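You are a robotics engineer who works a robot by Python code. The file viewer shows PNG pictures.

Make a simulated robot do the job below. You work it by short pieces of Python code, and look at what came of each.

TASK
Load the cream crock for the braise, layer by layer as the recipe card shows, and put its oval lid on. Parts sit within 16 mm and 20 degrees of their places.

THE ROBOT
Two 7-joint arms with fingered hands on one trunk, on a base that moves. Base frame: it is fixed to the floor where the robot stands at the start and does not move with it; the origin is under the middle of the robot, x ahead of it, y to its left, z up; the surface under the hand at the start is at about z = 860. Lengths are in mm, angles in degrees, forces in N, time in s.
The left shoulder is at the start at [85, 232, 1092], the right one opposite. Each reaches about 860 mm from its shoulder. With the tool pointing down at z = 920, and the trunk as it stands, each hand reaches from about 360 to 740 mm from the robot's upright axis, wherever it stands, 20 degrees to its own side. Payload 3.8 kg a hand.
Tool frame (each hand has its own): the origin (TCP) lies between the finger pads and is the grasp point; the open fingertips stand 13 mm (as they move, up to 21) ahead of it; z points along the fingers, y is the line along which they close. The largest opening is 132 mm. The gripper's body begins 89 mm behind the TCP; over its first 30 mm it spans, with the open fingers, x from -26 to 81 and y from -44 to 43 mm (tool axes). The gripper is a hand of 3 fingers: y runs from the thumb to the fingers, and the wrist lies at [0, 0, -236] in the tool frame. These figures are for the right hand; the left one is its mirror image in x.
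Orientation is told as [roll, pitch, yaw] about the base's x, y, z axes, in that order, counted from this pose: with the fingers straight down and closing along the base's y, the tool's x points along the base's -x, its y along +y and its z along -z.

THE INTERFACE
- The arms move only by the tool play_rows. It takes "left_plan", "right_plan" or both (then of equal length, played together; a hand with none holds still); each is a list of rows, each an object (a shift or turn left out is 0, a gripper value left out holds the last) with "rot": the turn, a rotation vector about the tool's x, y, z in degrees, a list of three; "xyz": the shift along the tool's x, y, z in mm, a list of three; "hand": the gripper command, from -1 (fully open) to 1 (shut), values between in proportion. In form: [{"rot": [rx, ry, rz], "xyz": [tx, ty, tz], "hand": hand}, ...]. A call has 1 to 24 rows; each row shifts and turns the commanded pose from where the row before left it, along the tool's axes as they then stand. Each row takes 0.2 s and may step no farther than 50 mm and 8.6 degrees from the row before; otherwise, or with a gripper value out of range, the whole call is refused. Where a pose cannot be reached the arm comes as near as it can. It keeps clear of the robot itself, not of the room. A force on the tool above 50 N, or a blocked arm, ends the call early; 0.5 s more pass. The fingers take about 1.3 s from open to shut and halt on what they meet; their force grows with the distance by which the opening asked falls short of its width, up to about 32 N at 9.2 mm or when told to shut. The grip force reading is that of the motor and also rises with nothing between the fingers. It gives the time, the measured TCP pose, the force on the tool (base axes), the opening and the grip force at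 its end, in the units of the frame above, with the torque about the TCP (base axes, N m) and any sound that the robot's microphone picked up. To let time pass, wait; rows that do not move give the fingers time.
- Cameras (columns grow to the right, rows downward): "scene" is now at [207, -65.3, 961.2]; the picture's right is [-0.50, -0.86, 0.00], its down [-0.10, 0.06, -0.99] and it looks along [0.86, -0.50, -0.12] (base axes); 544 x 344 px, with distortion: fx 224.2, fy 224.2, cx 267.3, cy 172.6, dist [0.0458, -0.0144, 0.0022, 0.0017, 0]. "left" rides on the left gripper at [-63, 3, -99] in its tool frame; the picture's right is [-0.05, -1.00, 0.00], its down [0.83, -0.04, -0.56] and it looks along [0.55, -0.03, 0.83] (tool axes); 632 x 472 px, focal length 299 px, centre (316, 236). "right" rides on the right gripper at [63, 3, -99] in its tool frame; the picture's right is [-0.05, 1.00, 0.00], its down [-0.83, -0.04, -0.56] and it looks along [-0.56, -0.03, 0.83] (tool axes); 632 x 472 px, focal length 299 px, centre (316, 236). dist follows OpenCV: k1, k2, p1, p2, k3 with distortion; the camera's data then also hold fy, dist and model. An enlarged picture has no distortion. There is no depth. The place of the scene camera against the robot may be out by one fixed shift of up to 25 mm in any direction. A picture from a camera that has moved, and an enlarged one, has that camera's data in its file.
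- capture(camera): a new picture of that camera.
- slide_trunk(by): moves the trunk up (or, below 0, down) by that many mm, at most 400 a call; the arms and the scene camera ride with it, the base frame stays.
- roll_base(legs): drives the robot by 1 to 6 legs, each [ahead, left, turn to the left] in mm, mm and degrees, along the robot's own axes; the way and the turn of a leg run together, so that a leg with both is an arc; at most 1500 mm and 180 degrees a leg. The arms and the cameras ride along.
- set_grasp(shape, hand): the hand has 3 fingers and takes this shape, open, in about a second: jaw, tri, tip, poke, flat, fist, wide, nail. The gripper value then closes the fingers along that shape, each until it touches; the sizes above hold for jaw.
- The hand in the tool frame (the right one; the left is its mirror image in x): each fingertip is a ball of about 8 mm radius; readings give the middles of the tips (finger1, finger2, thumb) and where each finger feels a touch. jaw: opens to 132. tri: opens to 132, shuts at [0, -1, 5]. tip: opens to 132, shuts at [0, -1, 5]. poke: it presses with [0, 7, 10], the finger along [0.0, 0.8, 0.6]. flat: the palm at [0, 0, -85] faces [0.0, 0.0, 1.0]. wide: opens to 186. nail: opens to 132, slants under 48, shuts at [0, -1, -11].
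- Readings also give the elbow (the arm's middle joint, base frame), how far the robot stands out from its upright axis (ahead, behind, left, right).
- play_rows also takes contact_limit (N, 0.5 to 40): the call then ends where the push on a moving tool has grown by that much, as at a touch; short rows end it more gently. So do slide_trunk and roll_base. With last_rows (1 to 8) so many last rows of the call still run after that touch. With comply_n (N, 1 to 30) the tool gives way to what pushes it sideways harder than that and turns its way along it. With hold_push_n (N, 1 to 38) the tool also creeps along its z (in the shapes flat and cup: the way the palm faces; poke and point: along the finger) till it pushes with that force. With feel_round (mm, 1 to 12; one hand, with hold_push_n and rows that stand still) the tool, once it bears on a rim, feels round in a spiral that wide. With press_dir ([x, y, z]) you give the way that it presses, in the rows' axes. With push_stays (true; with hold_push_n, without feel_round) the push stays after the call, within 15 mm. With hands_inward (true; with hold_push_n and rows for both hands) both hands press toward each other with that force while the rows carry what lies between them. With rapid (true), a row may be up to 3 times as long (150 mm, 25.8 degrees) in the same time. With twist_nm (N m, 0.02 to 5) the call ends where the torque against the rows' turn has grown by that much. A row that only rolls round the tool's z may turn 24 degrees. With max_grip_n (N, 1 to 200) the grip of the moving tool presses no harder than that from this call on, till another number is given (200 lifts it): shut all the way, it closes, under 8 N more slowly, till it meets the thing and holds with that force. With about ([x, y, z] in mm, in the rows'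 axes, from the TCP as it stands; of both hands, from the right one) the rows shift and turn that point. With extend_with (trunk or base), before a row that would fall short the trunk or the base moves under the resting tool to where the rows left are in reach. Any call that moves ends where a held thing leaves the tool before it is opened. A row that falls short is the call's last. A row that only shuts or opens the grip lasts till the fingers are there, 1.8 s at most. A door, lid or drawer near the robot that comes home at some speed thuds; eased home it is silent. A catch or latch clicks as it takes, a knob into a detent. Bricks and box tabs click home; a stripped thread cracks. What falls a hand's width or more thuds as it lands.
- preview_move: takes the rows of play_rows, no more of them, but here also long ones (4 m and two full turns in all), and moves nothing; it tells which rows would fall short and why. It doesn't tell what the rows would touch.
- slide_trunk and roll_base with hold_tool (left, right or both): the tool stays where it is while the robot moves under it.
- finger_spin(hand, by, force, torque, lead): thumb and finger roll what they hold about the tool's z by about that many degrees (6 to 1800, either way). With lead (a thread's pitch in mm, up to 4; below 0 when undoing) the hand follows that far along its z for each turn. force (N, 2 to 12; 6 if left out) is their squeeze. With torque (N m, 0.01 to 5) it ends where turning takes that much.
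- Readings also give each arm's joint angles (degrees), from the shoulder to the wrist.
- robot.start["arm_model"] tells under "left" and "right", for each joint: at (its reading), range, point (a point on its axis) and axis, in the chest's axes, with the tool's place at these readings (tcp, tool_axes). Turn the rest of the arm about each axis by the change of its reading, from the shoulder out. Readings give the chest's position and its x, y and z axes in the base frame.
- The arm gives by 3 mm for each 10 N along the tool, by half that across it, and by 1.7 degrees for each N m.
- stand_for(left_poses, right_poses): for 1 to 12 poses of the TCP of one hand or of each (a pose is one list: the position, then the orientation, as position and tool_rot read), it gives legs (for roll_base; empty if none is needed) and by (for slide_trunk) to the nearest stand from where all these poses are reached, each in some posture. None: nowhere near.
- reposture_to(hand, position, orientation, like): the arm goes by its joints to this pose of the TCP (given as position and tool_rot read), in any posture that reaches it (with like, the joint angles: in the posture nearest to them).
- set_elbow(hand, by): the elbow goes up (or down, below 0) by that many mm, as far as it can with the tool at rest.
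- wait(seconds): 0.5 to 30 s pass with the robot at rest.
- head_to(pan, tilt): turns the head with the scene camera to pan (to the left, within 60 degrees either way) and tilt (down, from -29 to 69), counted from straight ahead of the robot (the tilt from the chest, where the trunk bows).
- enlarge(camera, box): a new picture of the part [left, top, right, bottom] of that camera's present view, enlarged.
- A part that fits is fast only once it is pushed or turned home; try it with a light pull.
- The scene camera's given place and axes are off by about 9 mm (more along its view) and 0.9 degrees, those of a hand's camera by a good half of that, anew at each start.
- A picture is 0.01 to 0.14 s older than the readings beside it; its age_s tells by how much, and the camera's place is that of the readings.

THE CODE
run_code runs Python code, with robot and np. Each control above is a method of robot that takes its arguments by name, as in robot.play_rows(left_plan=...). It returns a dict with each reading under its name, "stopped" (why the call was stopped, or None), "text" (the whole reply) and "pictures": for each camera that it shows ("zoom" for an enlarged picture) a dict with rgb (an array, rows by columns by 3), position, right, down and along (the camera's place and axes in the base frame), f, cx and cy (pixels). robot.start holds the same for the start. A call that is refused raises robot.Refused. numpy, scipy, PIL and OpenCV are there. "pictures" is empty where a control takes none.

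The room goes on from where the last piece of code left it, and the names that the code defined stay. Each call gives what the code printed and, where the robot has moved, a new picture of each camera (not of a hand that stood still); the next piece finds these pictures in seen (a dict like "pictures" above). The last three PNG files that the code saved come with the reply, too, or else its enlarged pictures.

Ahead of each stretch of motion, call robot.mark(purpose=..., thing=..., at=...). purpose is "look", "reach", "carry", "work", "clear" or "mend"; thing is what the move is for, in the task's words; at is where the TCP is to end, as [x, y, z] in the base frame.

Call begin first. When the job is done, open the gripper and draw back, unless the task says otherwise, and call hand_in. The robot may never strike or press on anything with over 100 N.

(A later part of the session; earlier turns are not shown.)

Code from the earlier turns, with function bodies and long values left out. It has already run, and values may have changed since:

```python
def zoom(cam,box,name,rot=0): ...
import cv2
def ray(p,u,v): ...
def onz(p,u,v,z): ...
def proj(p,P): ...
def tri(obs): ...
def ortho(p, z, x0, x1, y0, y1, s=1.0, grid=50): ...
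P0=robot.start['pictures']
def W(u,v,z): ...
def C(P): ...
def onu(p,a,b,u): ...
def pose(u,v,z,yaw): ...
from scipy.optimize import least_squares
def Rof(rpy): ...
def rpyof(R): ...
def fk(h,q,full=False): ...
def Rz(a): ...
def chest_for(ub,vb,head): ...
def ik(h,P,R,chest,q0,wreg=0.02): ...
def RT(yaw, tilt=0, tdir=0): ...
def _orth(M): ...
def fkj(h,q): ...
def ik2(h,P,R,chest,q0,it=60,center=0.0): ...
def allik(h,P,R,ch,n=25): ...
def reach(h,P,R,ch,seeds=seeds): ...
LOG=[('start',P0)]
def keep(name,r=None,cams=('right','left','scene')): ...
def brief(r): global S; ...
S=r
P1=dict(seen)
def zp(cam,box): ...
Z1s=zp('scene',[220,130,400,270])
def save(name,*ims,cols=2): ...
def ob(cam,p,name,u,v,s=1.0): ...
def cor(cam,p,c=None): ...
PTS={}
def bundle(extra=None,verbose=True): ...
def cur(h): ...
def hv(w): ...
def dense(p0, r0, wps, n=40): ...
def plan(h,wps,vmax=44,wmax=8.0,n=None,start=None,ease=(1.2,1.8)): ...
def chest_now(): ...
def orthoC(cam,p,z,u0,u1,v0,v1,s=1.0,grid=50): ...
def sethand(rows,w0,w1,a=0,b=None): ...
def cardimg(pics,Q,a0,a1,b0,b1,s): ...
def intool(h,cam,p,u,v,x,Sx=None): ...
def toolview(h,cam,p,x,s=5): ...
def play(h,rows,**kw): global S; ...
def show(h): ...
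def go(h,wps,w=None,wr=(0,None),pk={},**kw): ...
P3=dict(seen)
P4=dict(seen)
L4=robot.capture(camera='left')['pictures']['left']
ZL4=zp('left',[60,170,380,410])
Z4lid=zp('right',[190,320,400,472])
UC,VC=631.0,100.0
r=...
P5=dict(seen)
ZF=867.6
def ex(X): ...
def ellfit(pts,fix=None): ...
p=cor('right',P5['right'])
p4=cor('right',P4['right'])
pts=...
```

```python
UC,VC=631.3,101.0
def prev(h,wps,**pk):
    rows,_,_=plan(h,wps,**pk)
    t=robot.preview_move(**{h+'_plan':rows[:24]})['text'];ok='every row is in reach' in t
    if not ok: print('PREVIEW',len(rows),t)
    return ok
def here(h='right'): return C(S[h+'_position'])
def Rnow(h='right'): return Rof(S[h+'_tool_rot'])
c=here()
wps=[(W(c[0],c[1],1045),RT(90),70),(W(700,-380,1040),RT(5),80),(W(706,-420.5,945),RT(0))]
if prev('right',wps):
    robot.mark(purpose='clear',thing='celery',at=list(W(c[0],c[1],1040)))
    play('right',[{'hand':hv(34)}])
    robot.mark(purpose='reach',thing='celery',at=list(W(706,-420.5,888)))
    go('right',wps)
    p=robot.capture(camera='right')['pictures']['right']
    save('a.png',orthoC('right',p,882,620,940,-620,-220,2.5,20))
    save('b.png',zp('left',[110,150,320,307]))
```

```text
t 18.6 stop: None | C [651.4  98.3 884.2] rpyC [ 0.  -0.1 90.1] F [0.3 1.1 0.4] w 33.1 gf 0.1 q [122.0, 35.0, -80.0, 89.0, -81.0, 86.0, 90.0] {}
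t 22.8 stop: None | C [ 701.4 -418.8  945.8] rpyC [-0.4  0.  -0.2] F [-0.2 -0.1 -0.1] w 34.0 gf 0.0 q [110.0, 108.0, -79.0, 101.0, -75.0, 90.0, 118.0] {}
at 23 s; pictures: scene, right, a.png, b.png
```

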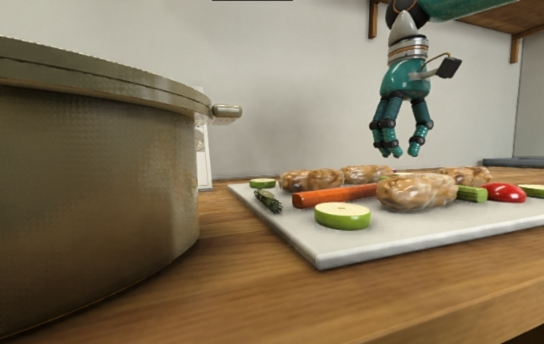

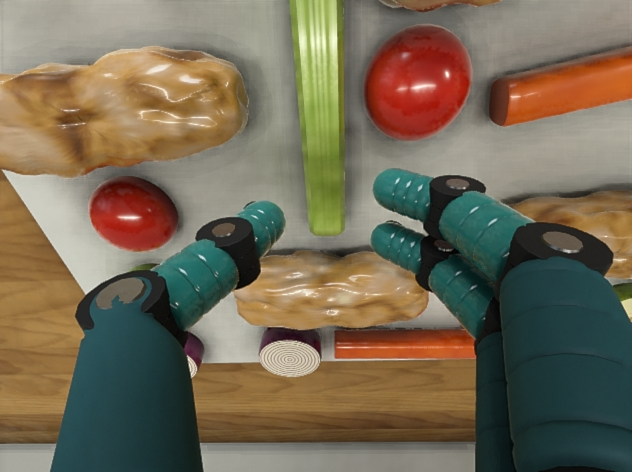

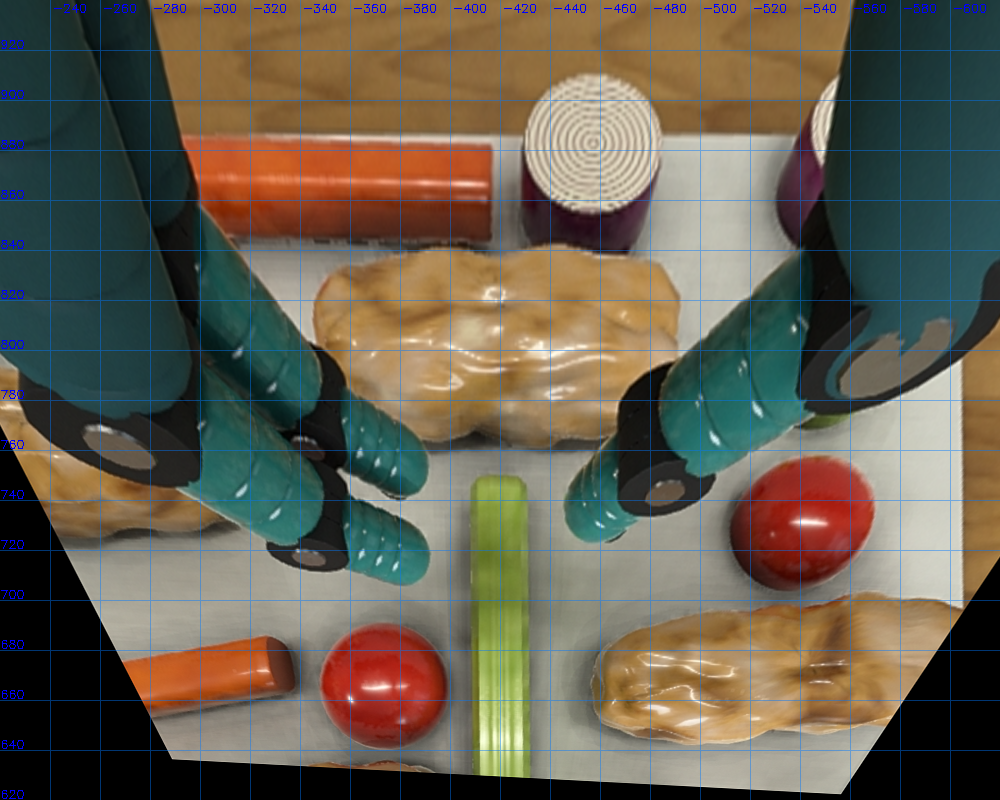

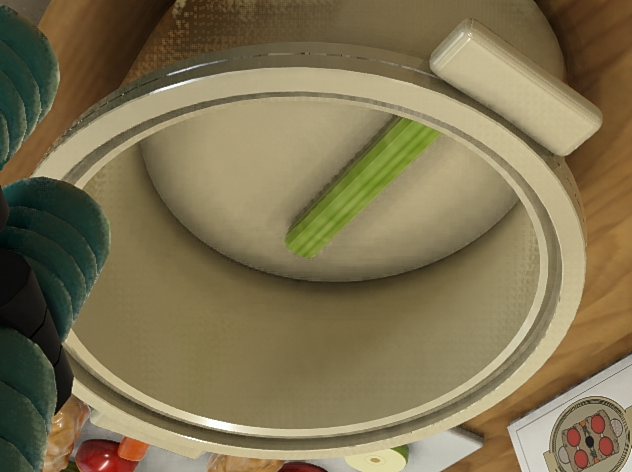

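```python
P6=dict(seen);LOG.append(('hoverB',P6))
def camtcp(p,h='right'):
    # TCP from the camera's given place
    M=np.array([p['right'],p['down'],p['along']]).T
    p0=P0[h];M0=np.array([p0['right'],p0['down'],p0['along']]).T;R0_=Rof(robot.start[h+'_tool_rot']);t0=np.array(robot.start[h+'_position'])
    R=M@M0.T@R0_;return p['position']-R@(R0_.T@(p0['position']-t0)),_orth(R)
r=robot.capture(camera='right');print(r['text']);print(C(camtcp(r['pictures']['right'])[0]),C(camtcp(seen['right'])[0]),here(),S['chest position'],S['robot x, y, heading'])
Z6=zp('right',[240,310,350,392]);Z6s=zp('scene',[350,20,480,170])
save('a.png',Z6,Z6s)
```

```text
taken
[ 702.15400241 -419.3370956   946.77738315] [ 702.15400241 -419.3370956   946.77738315] [ 701.40868238 -418.81244046  945.8       ] [193.3, -103.6, 1078.8] [155.2, -94.8, -12.0]
at 23 s; pictures: a.png
```

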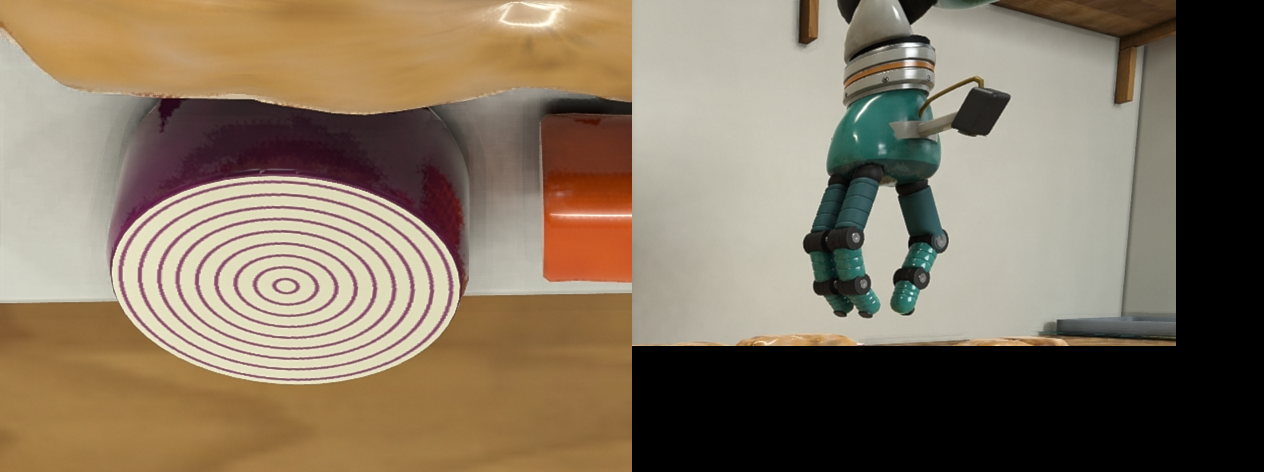

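```python
ob('right',Z6,'oL',286,286);bundle(ex,False);print(C(PTS['oL']))
robot.mark(purpose='reach',thing='celery',at=list(W(707,-420,888)))
r=go('right',[(W(707,-420,915),RT(0),15),(W(707,-420,888.5),RT(0))],pk=dict(vmax=25))
if not r['stopped'] and not S.get('right_touch'):
    play('right',[{'hand':1.0}],max_grip_n=8)
```

```text
right [-4.77  1.29  2.36 -0.23 -0.34 -0.25] +- [0.9  1.46 0.9  0.19 0.11 0.14]
left [-0.18  4.97  6.18 -0.72  0.01 -0.03] +- [2.19 3.16 2.   0.28 0.2  0.22]
scene [-9.06 18.47 -6.67  0.93  0.11  0.29] +- [2.95 2.93 5.36 0.41 0.4  0.53]
rms 0.7 []
[ 869.85896511 -456.04733793  890.02748142]
t 24.0 stop: None | C [ 706.5 -422.2  889.9] rpyC [ 0.  -0.3 -0.1] F [-0.7  0.2 -0.3] w 34.0 gf 0.0 q [103.0, 108.0, -82.0, 101.0, -76.0, 81.0, 118.0] {}
t 25.5 stop: None | C [ 707.  -422.3  890.3] rpyC [ 0.  -0.3 -0.1] F [ 0.1  0.5 -0.8] w 17.7 gf 8.7 q [103.0, 108.0, -82.0, 101.0, -76.0, 81.0, 118.0] {'right_touch': [[11.9, 12.4, 4.9], [-11.9, 11.8, 4.8], [-0.1, -10.2, 3.7]]}
at 26 s; pictures: scene, right
```

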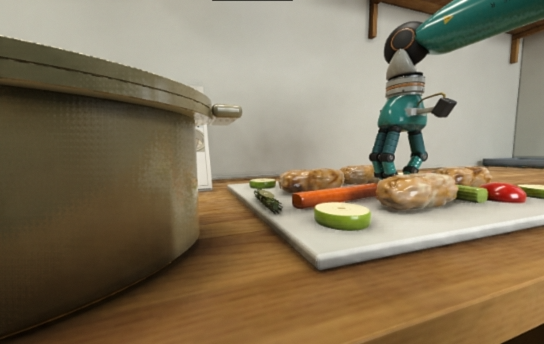

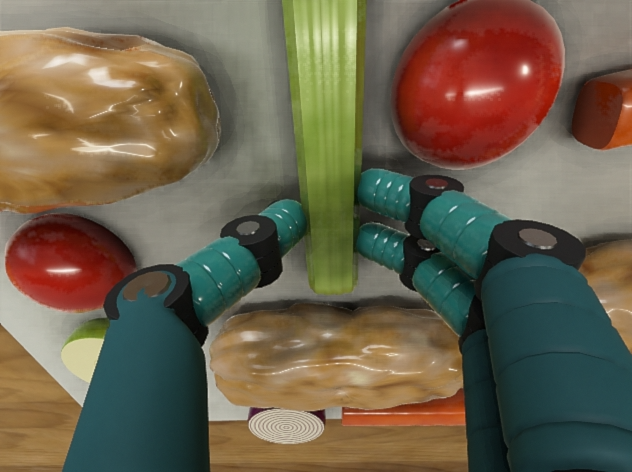

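```python
print(intool('right','right',seen['right'],334,293,-40),S['right_fingertips'])
GB=dict(S);c=here()
wps=[(W(c[0],c[1],935),RT(0),20),(W(690,-340,1055),RT(15),80),(W(UC-20.5,VC+41,1055),RT(90),50),(W(UC-20.5,VC+41,1000),RT(90))]
if prev('right',wps):
    robot.mark(purpose='carry',thing='celery',at=list(W(UC-20.5,VC+41,886)))
    go('right',wps,pk=dict(ease=(2,1.8)))
    p=robot.capture(camera='right')['pictures']['right']
    save('a.png',orthoC('right',p,880,500,760,0,280,2.5,20))
    save('b.png',zp('left',[110,150,350,330]))
```

```text
[-40.           1.24956922   3.59461931] [[12.0, 18.3, 5.4], [-11.8, 17.9, 5.5], [0.1, -17.0, 4.0]]
t 29.8 stop: None | C [ 611.5  143.2 1001.3] rpyC [ 0.2  0.  89.8] F [-0.   0.9 -1.2] w 17.8 gf 8.2 q [132.0, 28.0, -73.0, 80.0, -73.0, 97.0, 93.0] {'right_touch': [[11.6, 11.5, 4.5], [-11.9, 11.9, 5.1], [0.3, -10.1, 4.2]]}
at 30 s; pictures: scene, right, a.png, b.png
```

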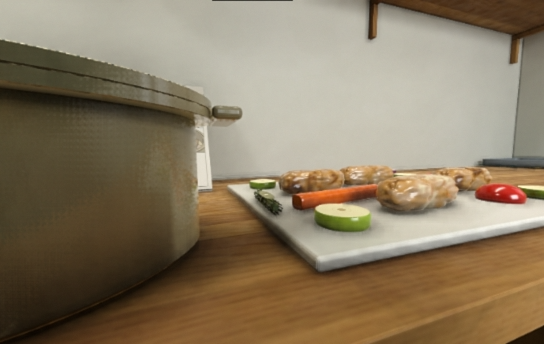

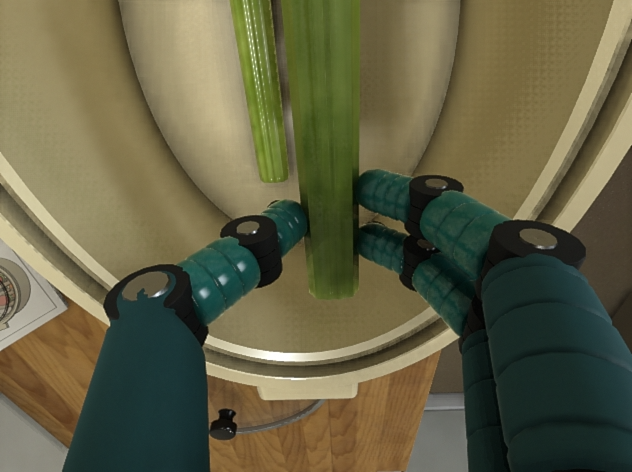

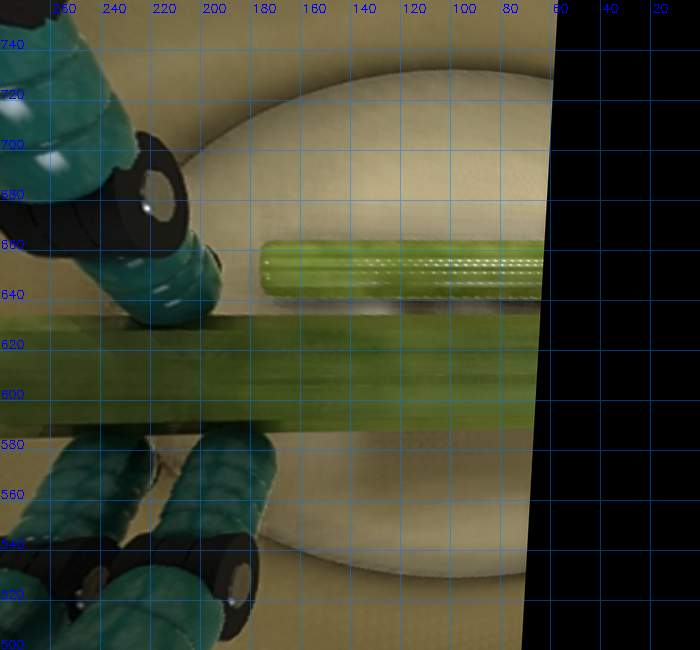

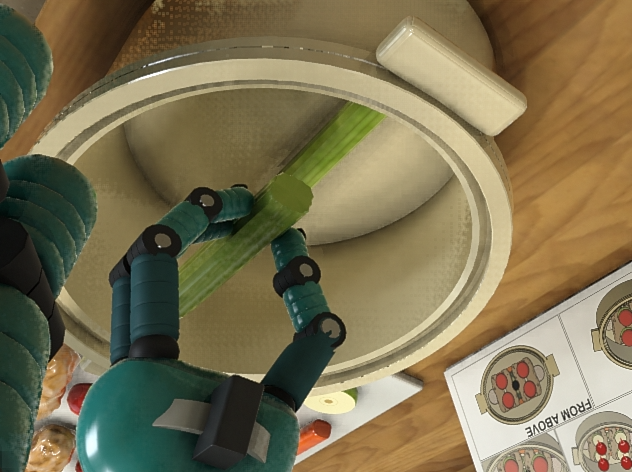

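```python
LOG.append(('overB',dict(seen)))
def setdown(h,u,v,z,R,pre=9,over=7,lim=2.0,vmax=40):
    r=go(h,[(W(u,v,z+pre+14),R,12),(W(u,v,z+pre),R)] if here(h)[2]>z+pre+30 else [(W(u,v,z+pre),R)],pk=dict(vmax=vmax,ease=(1.2,2.5)))
    if not r['stopped']:
        r=go(h,[(W(u,v,z-over),R)],pk=dict(vmax=4,ease=(0,0)),contact_limit=lim)
    return r
robot.mark(purpose='carry',thing='celery',at=list(W(UC-19.5,VC+42,886)))
r=setdown('right',UC-19.5,VC+42,886.5,RT(90),pre=12)
save('b.png',zp('left',[110,150,350,330]))
```

```text
t 31.3 stop: None | C [611.5 142.1 900. ] rpyC [ 0.2  0.  90.4] F [-0.2 -0.1 -1. ] w 17.8 gf 8.3 q [125.0, 27.0, -79.0, 86.0, -80.0, 88.0, 96.0] {'right_touch': [[11.2, 12.0, 5.6], [-12.1, 11.4, 5.3], [0.1, -9.9, 4.4]]}
t 32.9 stop: stopped in row 5 (right hand): the force on the tool changed by as much as was asked; the commanded pose now lies on the row's line, as far along as the tool got | C [613.5 142.7 885. ] rpyC [ 0.2  0.1 89.7] F [ 0.9  0.1 -0.4] w 18.7 gf 7.8 q [124.0, 27.0, -80.0, 86.0, -81.0, 87.0, 96.0] {'right_touch': [[11.1, 11.3, 4.8], [-12.3, 12.5, 3.6], [-0.4, -11.1, 3.8]]}
at 33 s; pictures: scene, right, b.png
```

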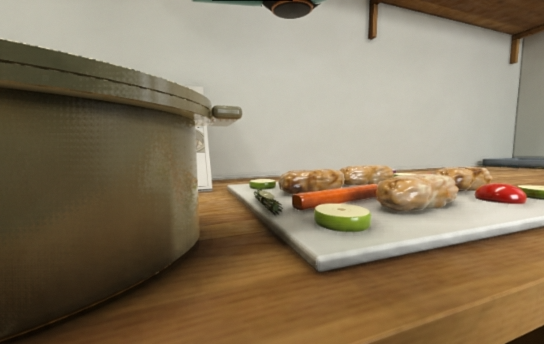

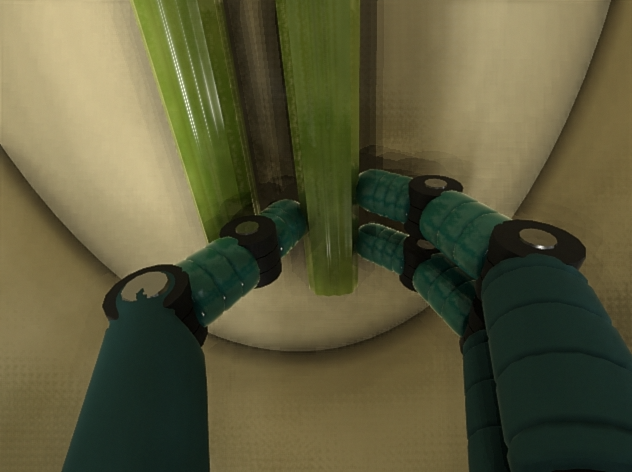

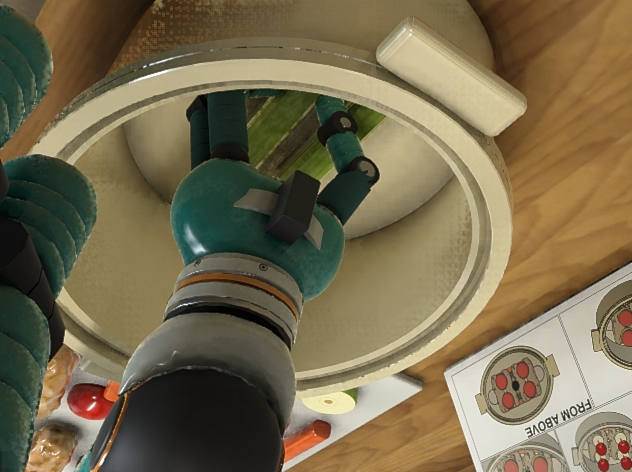

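```python
LOG.append(('inB',dict(seen)))
save('c.png',orthoC('right',seen['right'],880,520,760,60,280,2.5,20))
def release(h,w,shift=(0,0,0),thing=''):
    c=here(h);robot.mark(purpose='clear',thing=thing,at=list(W(c[0],c[1],1040)))
    d=Rnow(h).T@W(*shift)
    return play(h,[{'hand':hv(w),'xyz':d.round(2).tolist()},{'hand':hv(w)}] if np.any(shift) else [{'hand':hv(w)}])
c=here()
wps=[(W(c[0]-2,c[1],1045),RT(90),70),(W(655,-215,1045),RT(98),60),(W(659,-236,945),RT(99))]
if prev('right',wps):
    release('right',27,(-2,0,0),'celery')
    robot.mark(purpose='reach',thing='carrot',at=list(W(659,-236,887)))
    go('right',wps,w=35,wr=(5,9))
    p=robot.capture(camera='right')['pictures']['right']
    save('a.png',orthoC('right',p,882,560,780,-360,-100,3,20))
    save('b.png',zp('left',[110,150,320,307]))
```

```text
t 33.7 stop: None | C [613.1 143.2 885.5] rpyC [ 0.2  0.  89.7] F [-1.   0.4  0. ] w 23.9 gf 0.0 q [124.0, 27.0, -80.0, 86.0, -81.0, 86.0, 96.0] {'right_touch': [None, None, [-0.1, -31.1, 2.2]]}
t 37.1 stop: None | C [ 658.1 -235.5  945.9] rpyC [-0.4  0.1 99.2] F [-0.1 -0.5 -0.5] w 35.5 gf 0.1 q [110.0, 93.0, -69.0, 120.0, -74.0, 92.0, 55.0] {}
at 37 s; pictures: scene, right, c.png, a.png, b.png
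```

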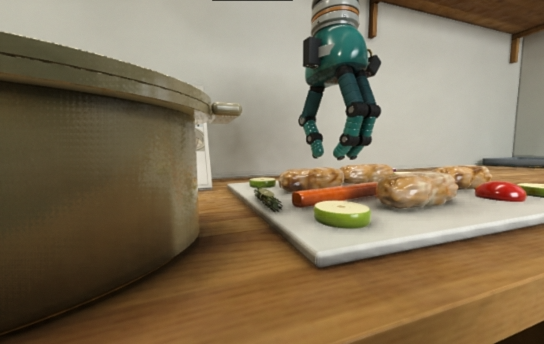

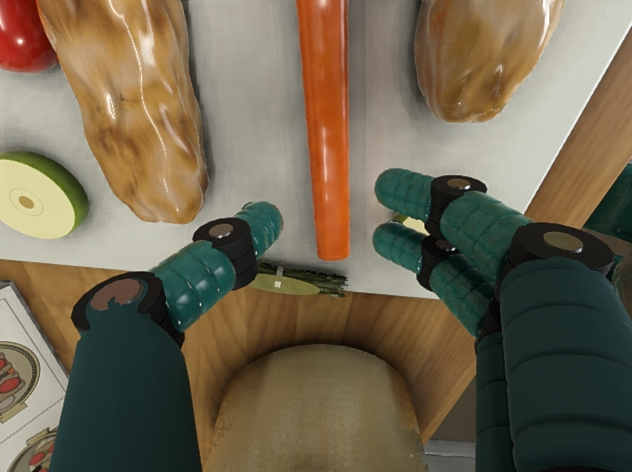

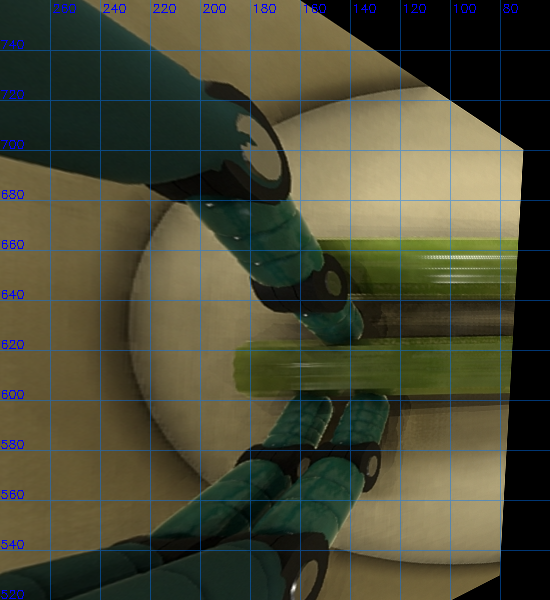

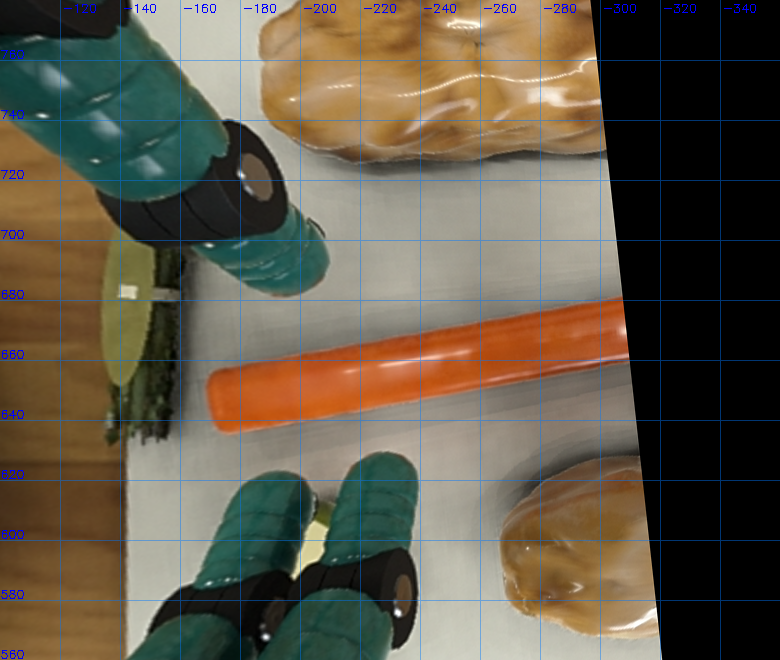

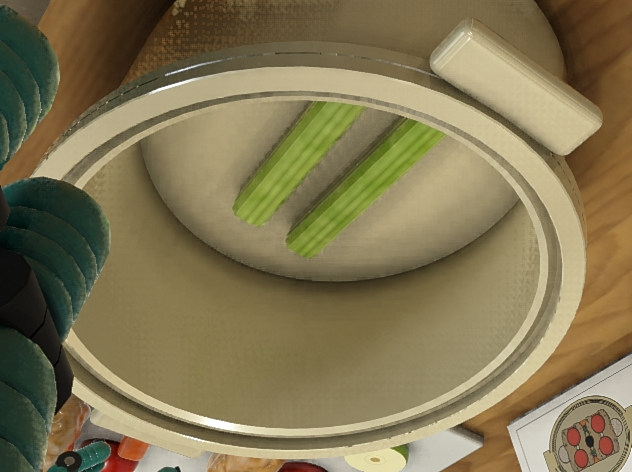

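```python
LOG.append(('hoverC1',dict(seen)))
def pick(h,u,v,z,R,force=8,thing='',w=None):
    robot.mark(purpose='reach',thing=thing,at=list(W(u,v,z)))
    up=-C(R[:,2]);up=np.array([0,0,1.])
    r=go(h,[(W(u,v,z+25),R,15),(W(u,v,z),R)],pk=dict(vmax=25),w=w,wr=(0,2))
    if r['stopped']: return False
    play(h,[{'hand':1.0}],max_grip_n=force);print('  tips',S[h+'_fingertips'])
    t=S.get(h+'_touch');return t is not None and sum(x is not None for x in t)>=2 and t[2] is not None
ok=pick('right',657.5,-236,887,RT(100),8,'carrot')
GC=dict(S);LOG.append(('gC1',{'right':robot.capture(camera='right')['pictures']['right']}))
c=here();Rp=RT(90,10,180);T=(UC-56,VC+14)
wps=[(W(c[0],c[1],1060),RT(98),60),(W(T[0]+10,T[1],1060),Rp,50),(W(T[0]+6,T[1],985),Rp)]
if ok and prev('right',wps+[(W(T[0],T[1],885),Rp)]):
    robot.mark(purpose='carry',thing='carrot',at=list(W(T[0],T[1],886)))
    go('right',wps,pk=dict(ease=(2,1.8)))
    p=robot.capture(camera='right')['pictures']['right']
    save('a.png',orthoC('right',p,880,500,760,0,280,2.5,20))
    save('b.png',zp('left',[90,150,330,330]))
```

```text
t 38.2 stop: None | C [ 658.1 -236.8  886.1] rpyC [  0.1  -0.1 100. ] F [-0.2  0.2  0.7] w 35.5 gf 0.0 q [103.0, 92.0, -71.0, 122.0, -80.0, 85.0, 55.0] {'right_touch': [[12.1, 24.5, 14.3], None, None]}
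t 39.6 stop: None | C [ 658.1 -236.4  886.6] rpyC [ -0.   -0.2 100. ] F [0.3 0.4 0.7] w 19.3 gf 8.2 q [103.0, 92.0, -71.0, 122.0, -80.0, 85.0, 55.0] {'right_touch': [[12.3, 10.9, 6.0], [-10.6, 10.8, 5.9], [0.1, -12.3, 4.5]]}
  tips [[12.0, 16.5, 5.5], [-11.9, 17.0, 4.9], [-0.1, -17.3, 3.6]]
t 42.4 stop: stopped in row 12 (right hand): the held thing left the tool; the commanded pose is now the measured one | C [ 606.2    7.2 1062.7] rpyC [ 7.4  0.1 92.6] F [-0.4  0.6  0.1] w 0.2 gf 0.0 q [134.0, 51.0, -71.0, 95.0, -59.0, 102.0, 87.0] {}
at 42 s; pictures: scene, right, a.png, b.png
```

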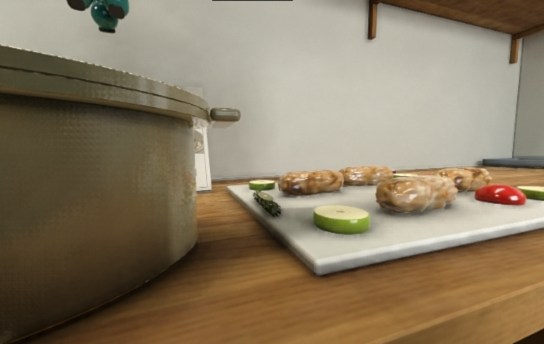

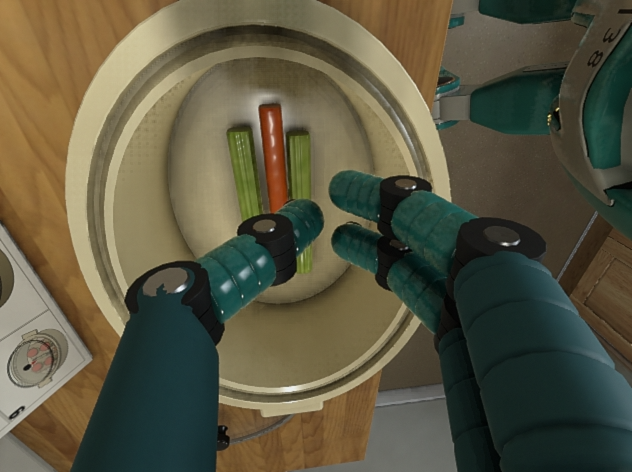

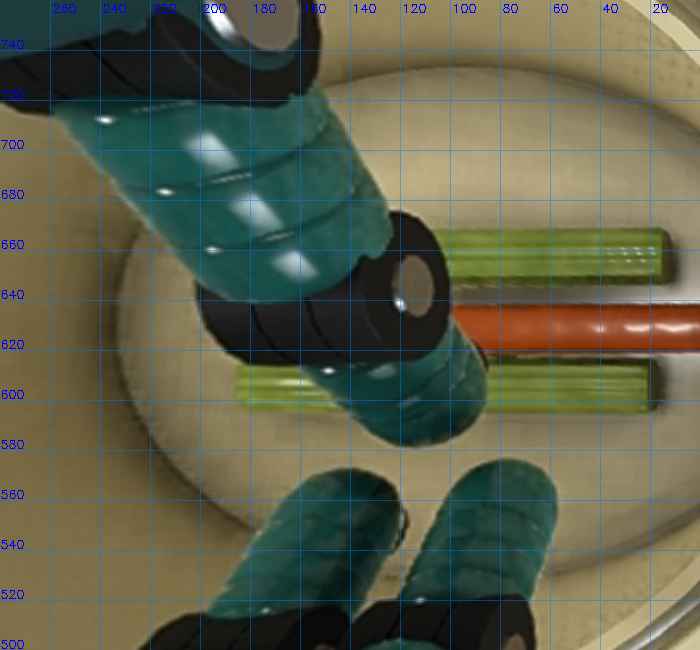

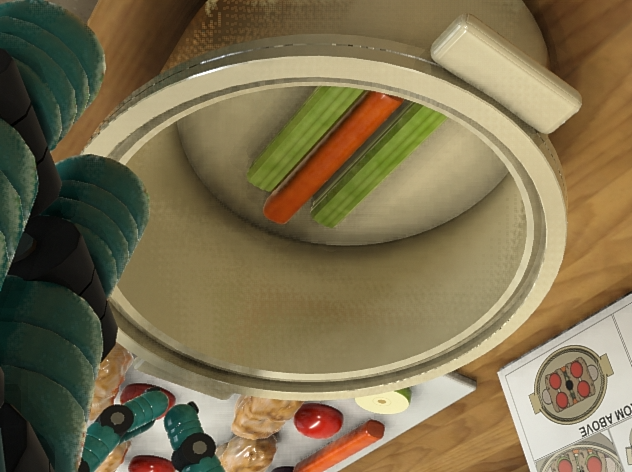

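```python
print(S['text'])
P7=dict(seen);LOG.append(('drop',P7))
Z7=zp('right',[200,85,350,197]);Z7l=zp('left',[160,180,260,255])
save('a.png',LOG[-2][1]['right'],Z7,Z7l,cv2.resize(Z1s['rgb'][110:200,210:330],None,fx=5,fy=5,interpolation=cv2.INTER_CUBIC))
save('b.png',orthoC('right',P7['right'],879,500,760,-70,260,3,20))
print(GC['text'])
```

```text
t: 42.4
left_position: [679.0, 170.0, 1190.2]
left_tool_rot: [0.0, 14.8, 107.3]
left_ft_force: [-0.3, 0.4, 0.1]
left_torque: [-0.04, -0.01, -0.01]
left_gripper_width: 132.0
left_grip_force: 0.0
left_shape: jaw
left_fingertips: [[-12.4, 74.1, 4.8], [11.7, 74.2, 5.0], [-0.3, -74.3, 3.9]]
left_joint angles: [142.9, 94.2, -75.2, 82.3, -60.7, 114.5, 60.4]
left_elbow: [464.9, 346.8, 1230.5]
right_position: [562.4, -226.3, 1062.7]
right_tool_rot: [7.4, 0.1, 70.0]
right_ft_force: [-0.1, 0.7, 0.1]
right_torque: [0.03, -0.03, -0.02]
right_gripper_width: 0.2
right_grip_force: 0.0
right_shape: jaw
right_fingertips: [[11.9, 8.7, 6.2], [-11.8, 8.4, 5.1], [0.6, -9.9, 4.2]]
right_joint angles: [133.5, 50.8, -70.9, 95.1, -58.7, 102.3, 87.2]
right_elbow: [444.8, -487.9, 1224.9]
right joints allow a turn about the tool's z of: [110.0, -260.0]
trunk travel left (down, up): [-381.0, 101.0]
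robot x, y, heading: [155.1, -95.1, -12.0]
stands out: [537.0, 280.0, 564.0, 385.0]
chest position: [193.4, -104.5, 1082.4]
chest axes: [[0.8791, -0.1889, -0.4376], [0.2106, 0.9776, 0.001], [0.4276, -0.0931, 0.8992]]
head pan, tilt: [-30.2, 6.7]
stopped in row 12 (right hand): the held thing left the tool; the commanded pose is now the measured one
t: 39.6
left_position: [678.1, 171.2, 1189.0]
left_tool_rot: [-0.1, 14.9, 107.4]
left_ft_force: [0.2, 0.2, -0.9]
left_mean force: [0.08, -0.01, 0.04]
left_torque: [0.01, -0.02, 0.02]
left_gripper_width: 132.0
left_grip_force: 0.1
left_shape: jaw
left_fingertips: [[-12.4, 74.1, 4.8], [11.7, 74.2, 5.0], [-0.3, -74.3, 3.9]]
left_joint angles: [143.9, 93.9, -74.8, 81.5, -60.9, 115.4, 60.6]
left_elbow: [466.2, 347.5, 1226.7]
right_position: [516.7, -471.1, 886.6]
right_tool_rot: [0.0, -0.2, 77.4]
right_ft_force: [0.4, 0.3, 0.7]
right_mean force: [-0.51, -0.27, 2.02]
right_torque: [0.03, -0.01, 0.01]
right_gripper_width: 19.3
right_grip_force: 8.2
right_shape: jaw
right_fingertips: [[12.0, 16.5, 5.5], [-11.9, 17.0, 4.9], [-0.1, -17.3, 3.6]]
right_touch: [[12.3, 10.9, 6.0], [-10.6, 10.8, 5.9], [0.1, -12.3, 4.5]]
right_joint angles: [103.0, 92.1, -71.1, 121.8, -80.0, 84.8, 54.6]
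right_elbow: [277.1, -649.0, 1144.9]
right joints allow a turn about the tool's z of: [110.0, -220.0]
trunk travel left (down, up): [-381.0, 101.0]
robot x, y, heading: [155.2, -94.8, -11.9]
stands out: [538.0, 280.0, 564.0, 588.0]
chest position: [195.1, -104.2, 1075.8]
chest axes: [[0.8752, -0.1884, -0.4455], [0.2104, 0.9776, 0.0], [0.4356, -0.0937, 0.8953]]
head pan, tilt: [-30.2, 6.7]
at 42 s; pictures: a.png, b.png
```

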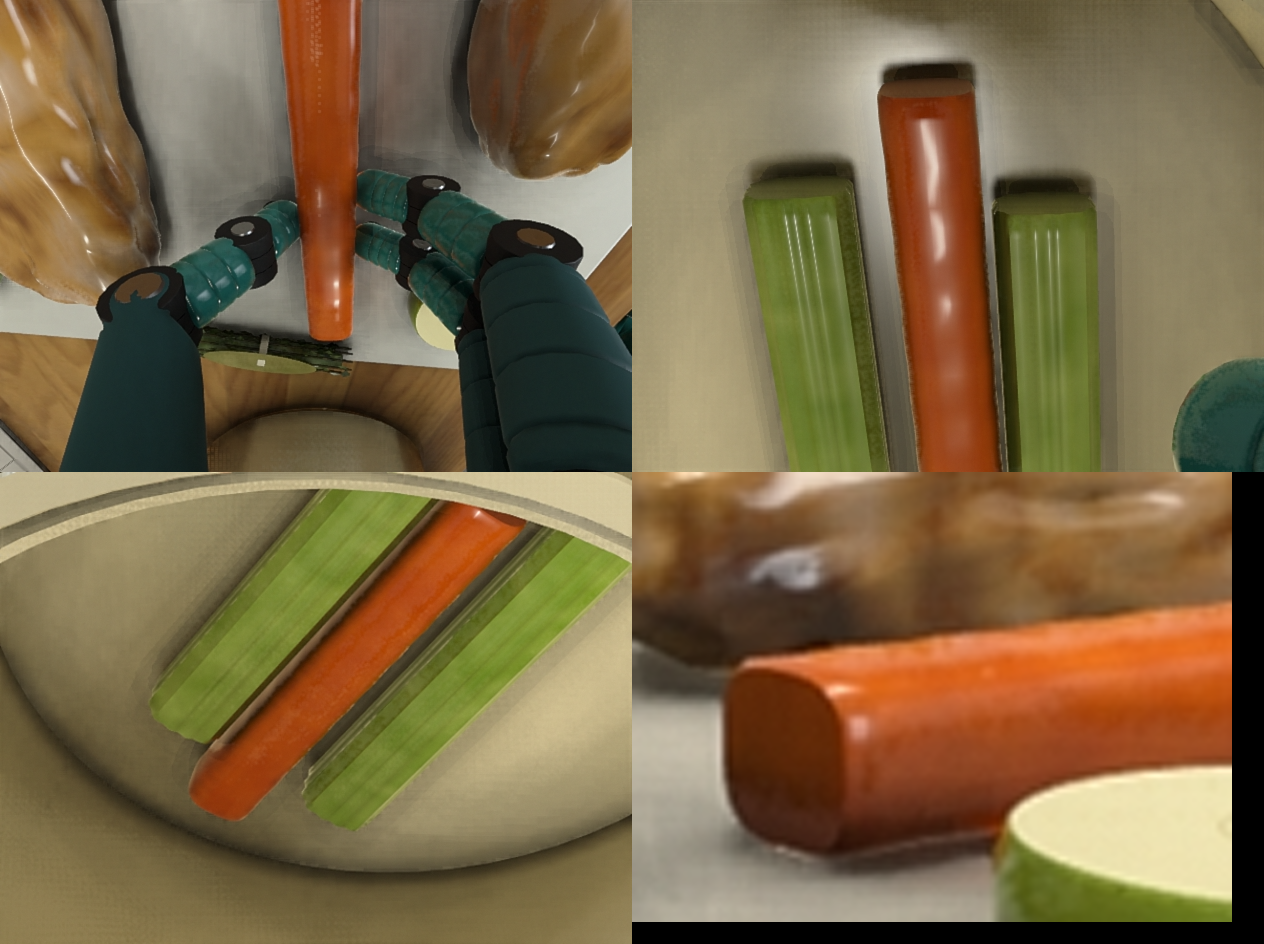

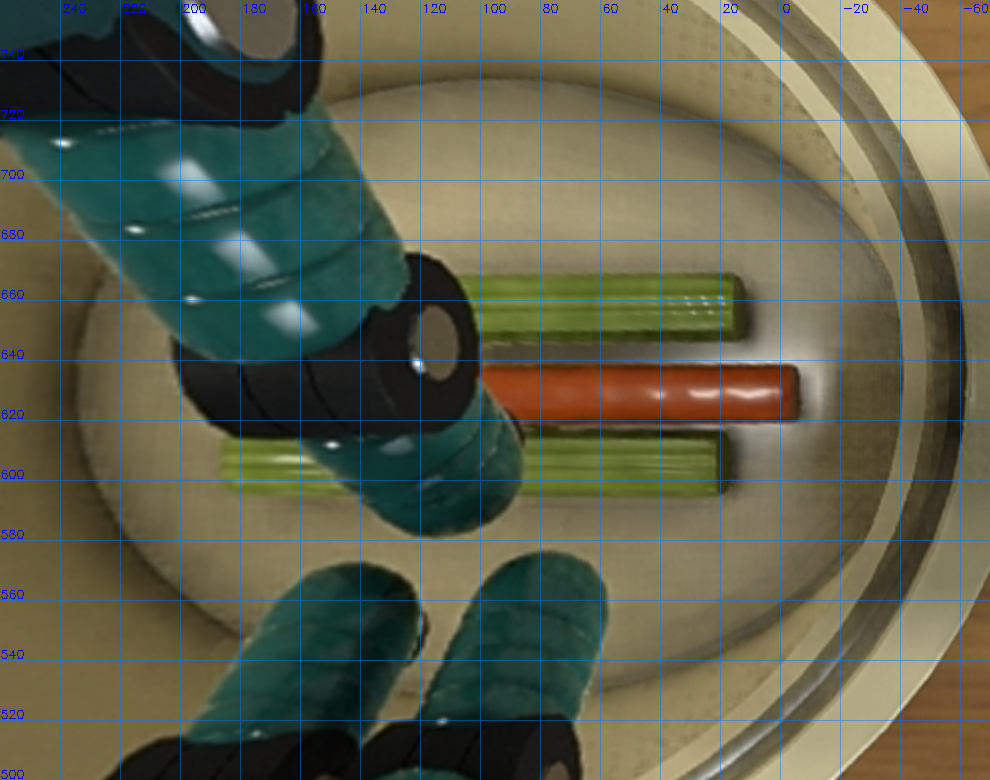

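```python
WMAX={'right':132.,'left':132.}
def hv(w,h='right'): return float(np.clip(1-2*w/WMAX[h],-1,1))
wps=[(W(625,60,1040),RT(135),30),(W(629,78,975),RT(180))]
if prev('right',wps+[(W(629,78,870),RT(180))]):
    robot.mark(purpose='mend',thing='carrot',at=list(W(629,78,875)))
    S=robot.set_grasp(shape='wide',hand='right');WMAX['right']=186.;show('right');print(S['right_fingertips'])
    go('right',wps,w=174,wr=(0,5));print(S['right_fingertips'])
    p=robot.capture(camera='right')['pictures']['right']
    save('a.png',orthoC('right',p,882,500,760,-70,260,3,20))
    save('b.png',zp('left',[70,150,340,400]))
```

```text
t 43.3 stop: None | C [ 605.5    7.9 1061.9] rpyC [ 7.4  0.2 92.6] F [-0.1 -0.1  0.3] w 148.7 gf 0.1 q [134.0, 51.0, -71.0, 95.0, -59.0, 102.0, 87.0] {}
[[12.8, 97.6, -7.8], [-12.4, 94.1, -6.4], [0.3, -96.4, -9.9]]
t 46.4 stop: None | C [630.8  79.2 975. ] rpyC [  0.2   0.  179.9] F [0.4 0.4 0. ] w 175.0 gf 0.0 q [125.0, 38.0, -70.0, 92.0, -77.0, 98.0, 4.0] {}
[[11.9, 95.2, -7.7], [-12.3, 95.6, -7.7], [0.3, -96.4, -9.9]]
at 46 s; pictures: scene, right, a.png, b.png
```

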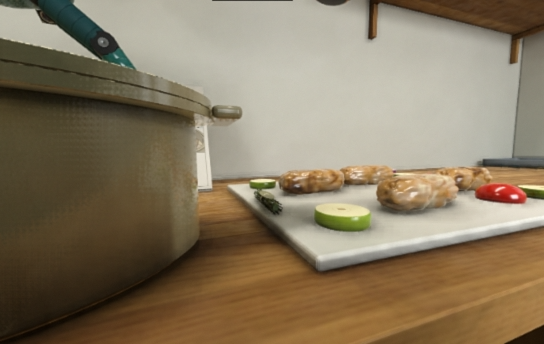

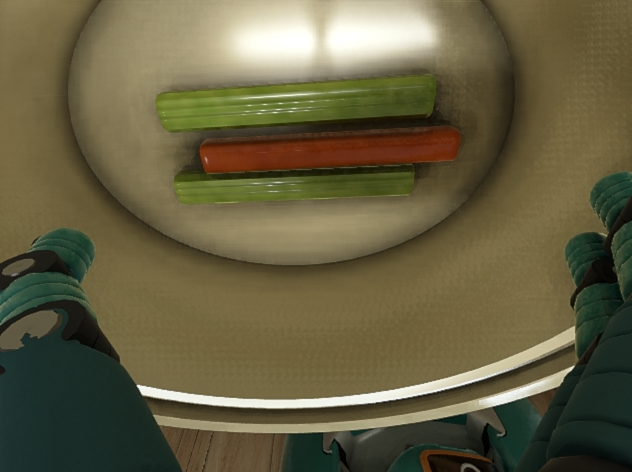

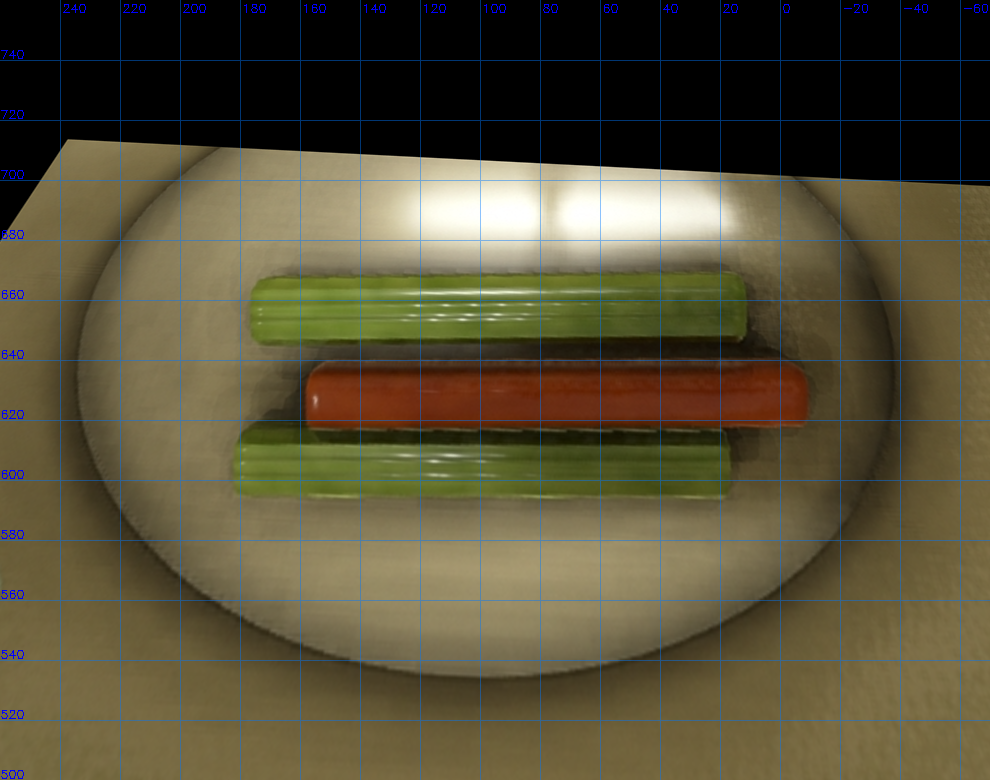

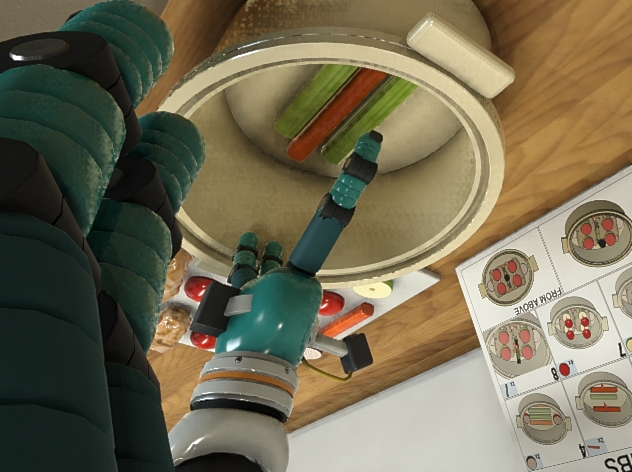

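```python
P8=dict(seen);LOG.append(('wide1',P8));S8=dict(S)
for n,uv,x in [('tip',(66,250),0),('tipin',(95,255),0),('dj',(17,267),10),('mj',(28,330),11),('f tipin',(590,197),12),('f2 tipin',(565,255),-12)]: print(n,intool('right','right',P8['right'],*uv,x).round(1))
Z8=zp('left',[110,250,270,370])
save('a.png',cv2.resize(Z8['rgb'],None,fx=1.5,fy=1.5))
def toolview2(h,cam,p,y,s=4):
    P=np.array(S[h+'_position']);R=Rof(S[h+'_tool_rot']);q=cor(cam,p)
    Zt,X=np.meshgrid(np.arange(-200,30,1/s),np.arange(-100,110,1/s),indexing='ij')
    Xw=np.stack([X,np.full_like(X,y),Zt],-1)@R.T+P
    uv=(proj(q,Xw)-.5).astype(np.float32);im=cv2.remap(p['rgb'],uv[...,0],uv[...,1],cv2.INTER_CUBIC)
    for z in range(-200,30,20): cv2.line(im,(0,(z+200)*s),(im.shape[1],(z+200)*s),(0,120,255),1);cv2.putText(im,str(z),(0,(z+200)*s-2),0,0.4,(255,0,0),1)
    for x in range(-100,110,20): cv2.line(im,((x+100)*s,0),((x+100)*s,im.shape[0]),(0,120,255),1);cv2.putText(im,str(x),((x+100)*s,12),0,0.4,(255,0,0),1)
    return im
save('b.png',toolview2('right','left',zp('left',[70,150,340,400]),0))
```

```text
tip [  0.  -93.9 -11.2]
tipin [  0.  -80.7 -15. ]
dj [ 10.  -87.1 -33.1]
mj [ 11.  -63.9 -56.4]
f tipin [12.  87.4 -9.3]
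f2 tipin [-12.   89.2  -9.3]
at 46 s; pictures: a.png, b.png
```

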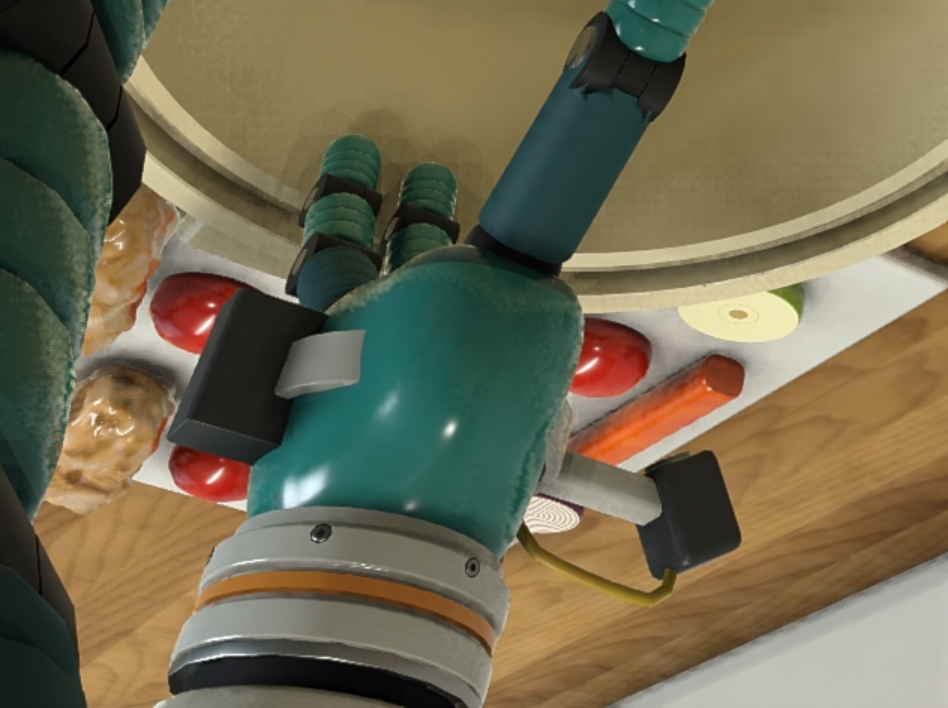

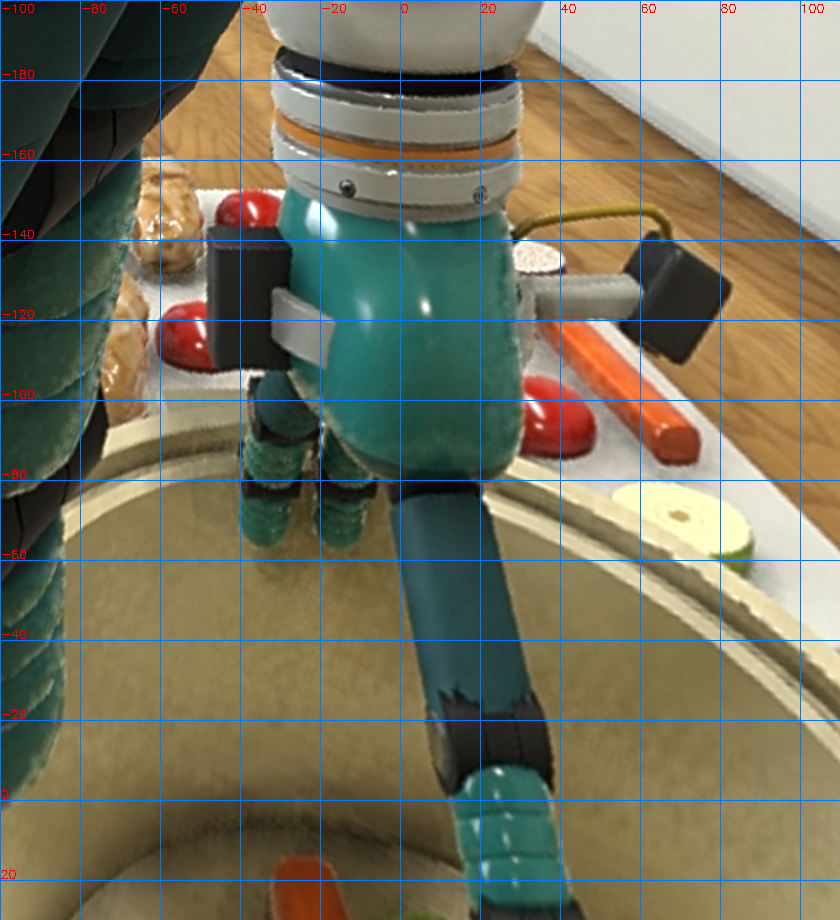

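```python
UC,VC=630.8,100.2
robot.mark(purpose='mend',thing='carrot',at=list(W(628.4,75,873)))
r=go('right',[(W(628.4,75.5,905),RT(180),15),(W(628.4,75.5,873.5),RT(180))],pk=dict(vmax=30))
if not r['stopped']:
    play('right',[{'hand':1.0}],max_grip_n=6);print(S['right_fingertips'],S.get('right_mean force'))
    g1=robot.capture(camera='right')['pictures']['right']
    t=S.get('right_touch')
    if t and all(x is not None for x in t):
        c=here();go('right',[(W(c[0],c[1],c[2]+28),RT(180))],pk=dict(vmax=10));print(S['right_fingertips'])
    save('a.png',g1,zp('left',[110,150,320,307]))
```

```text
t 47.9 stop: None | C [628.4  73.3 874.3] rpyC [ -0.2   0.2 180. ] F [0.1 1.  0. ] w 175.0 gf 0.1 q [115.0, 38.0, -74.0, 98.0, -86.0, 90.0, 6.0] {}
t 49.0 stop: None | C [628.6  73.2 875.3] rpyC [-1.0e-01  2.0e-01  1.8e+02] F [0.5 0.3 2.2] w 160.3 gf 6.2 q [116.0, 38.0, -74.0, 98.0, -86.0, 90.0, 6.0] {'right_touch': [[9.7, 79.2, -12.5], [-10.1, 78.9, -10.9], [-0.3, -81.2, -14.7]]}
[[11.8, 87.8, -2.5], [-12.6, 88.4, -3.5], [0.1, -89.8, -6.2]] [0.17, -0.04, 0.77]
t 50.5 stop: None | C [627.4  76.5 902.1] rpyC [-2.0e-01  1.0e-01  1.8e+02] F [-0.7  0.2 -1.6] w 161.2 gf 5.8 q [118.0, 38.0, -73.0, 98.0, -84.0, 92.0, 6.0] {'right_touch': [[10.1, 80.0, -10.6], [-10.1, 80.2, -10.9], [-0.7, -80.4, -14.4]]}
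[[11.8, 87.8, -2.5], [-12.6, 88.4, -3.5], [-0.1, -90.0, -5.4]]
at 50 s; pictures: scene, right, a.png
```

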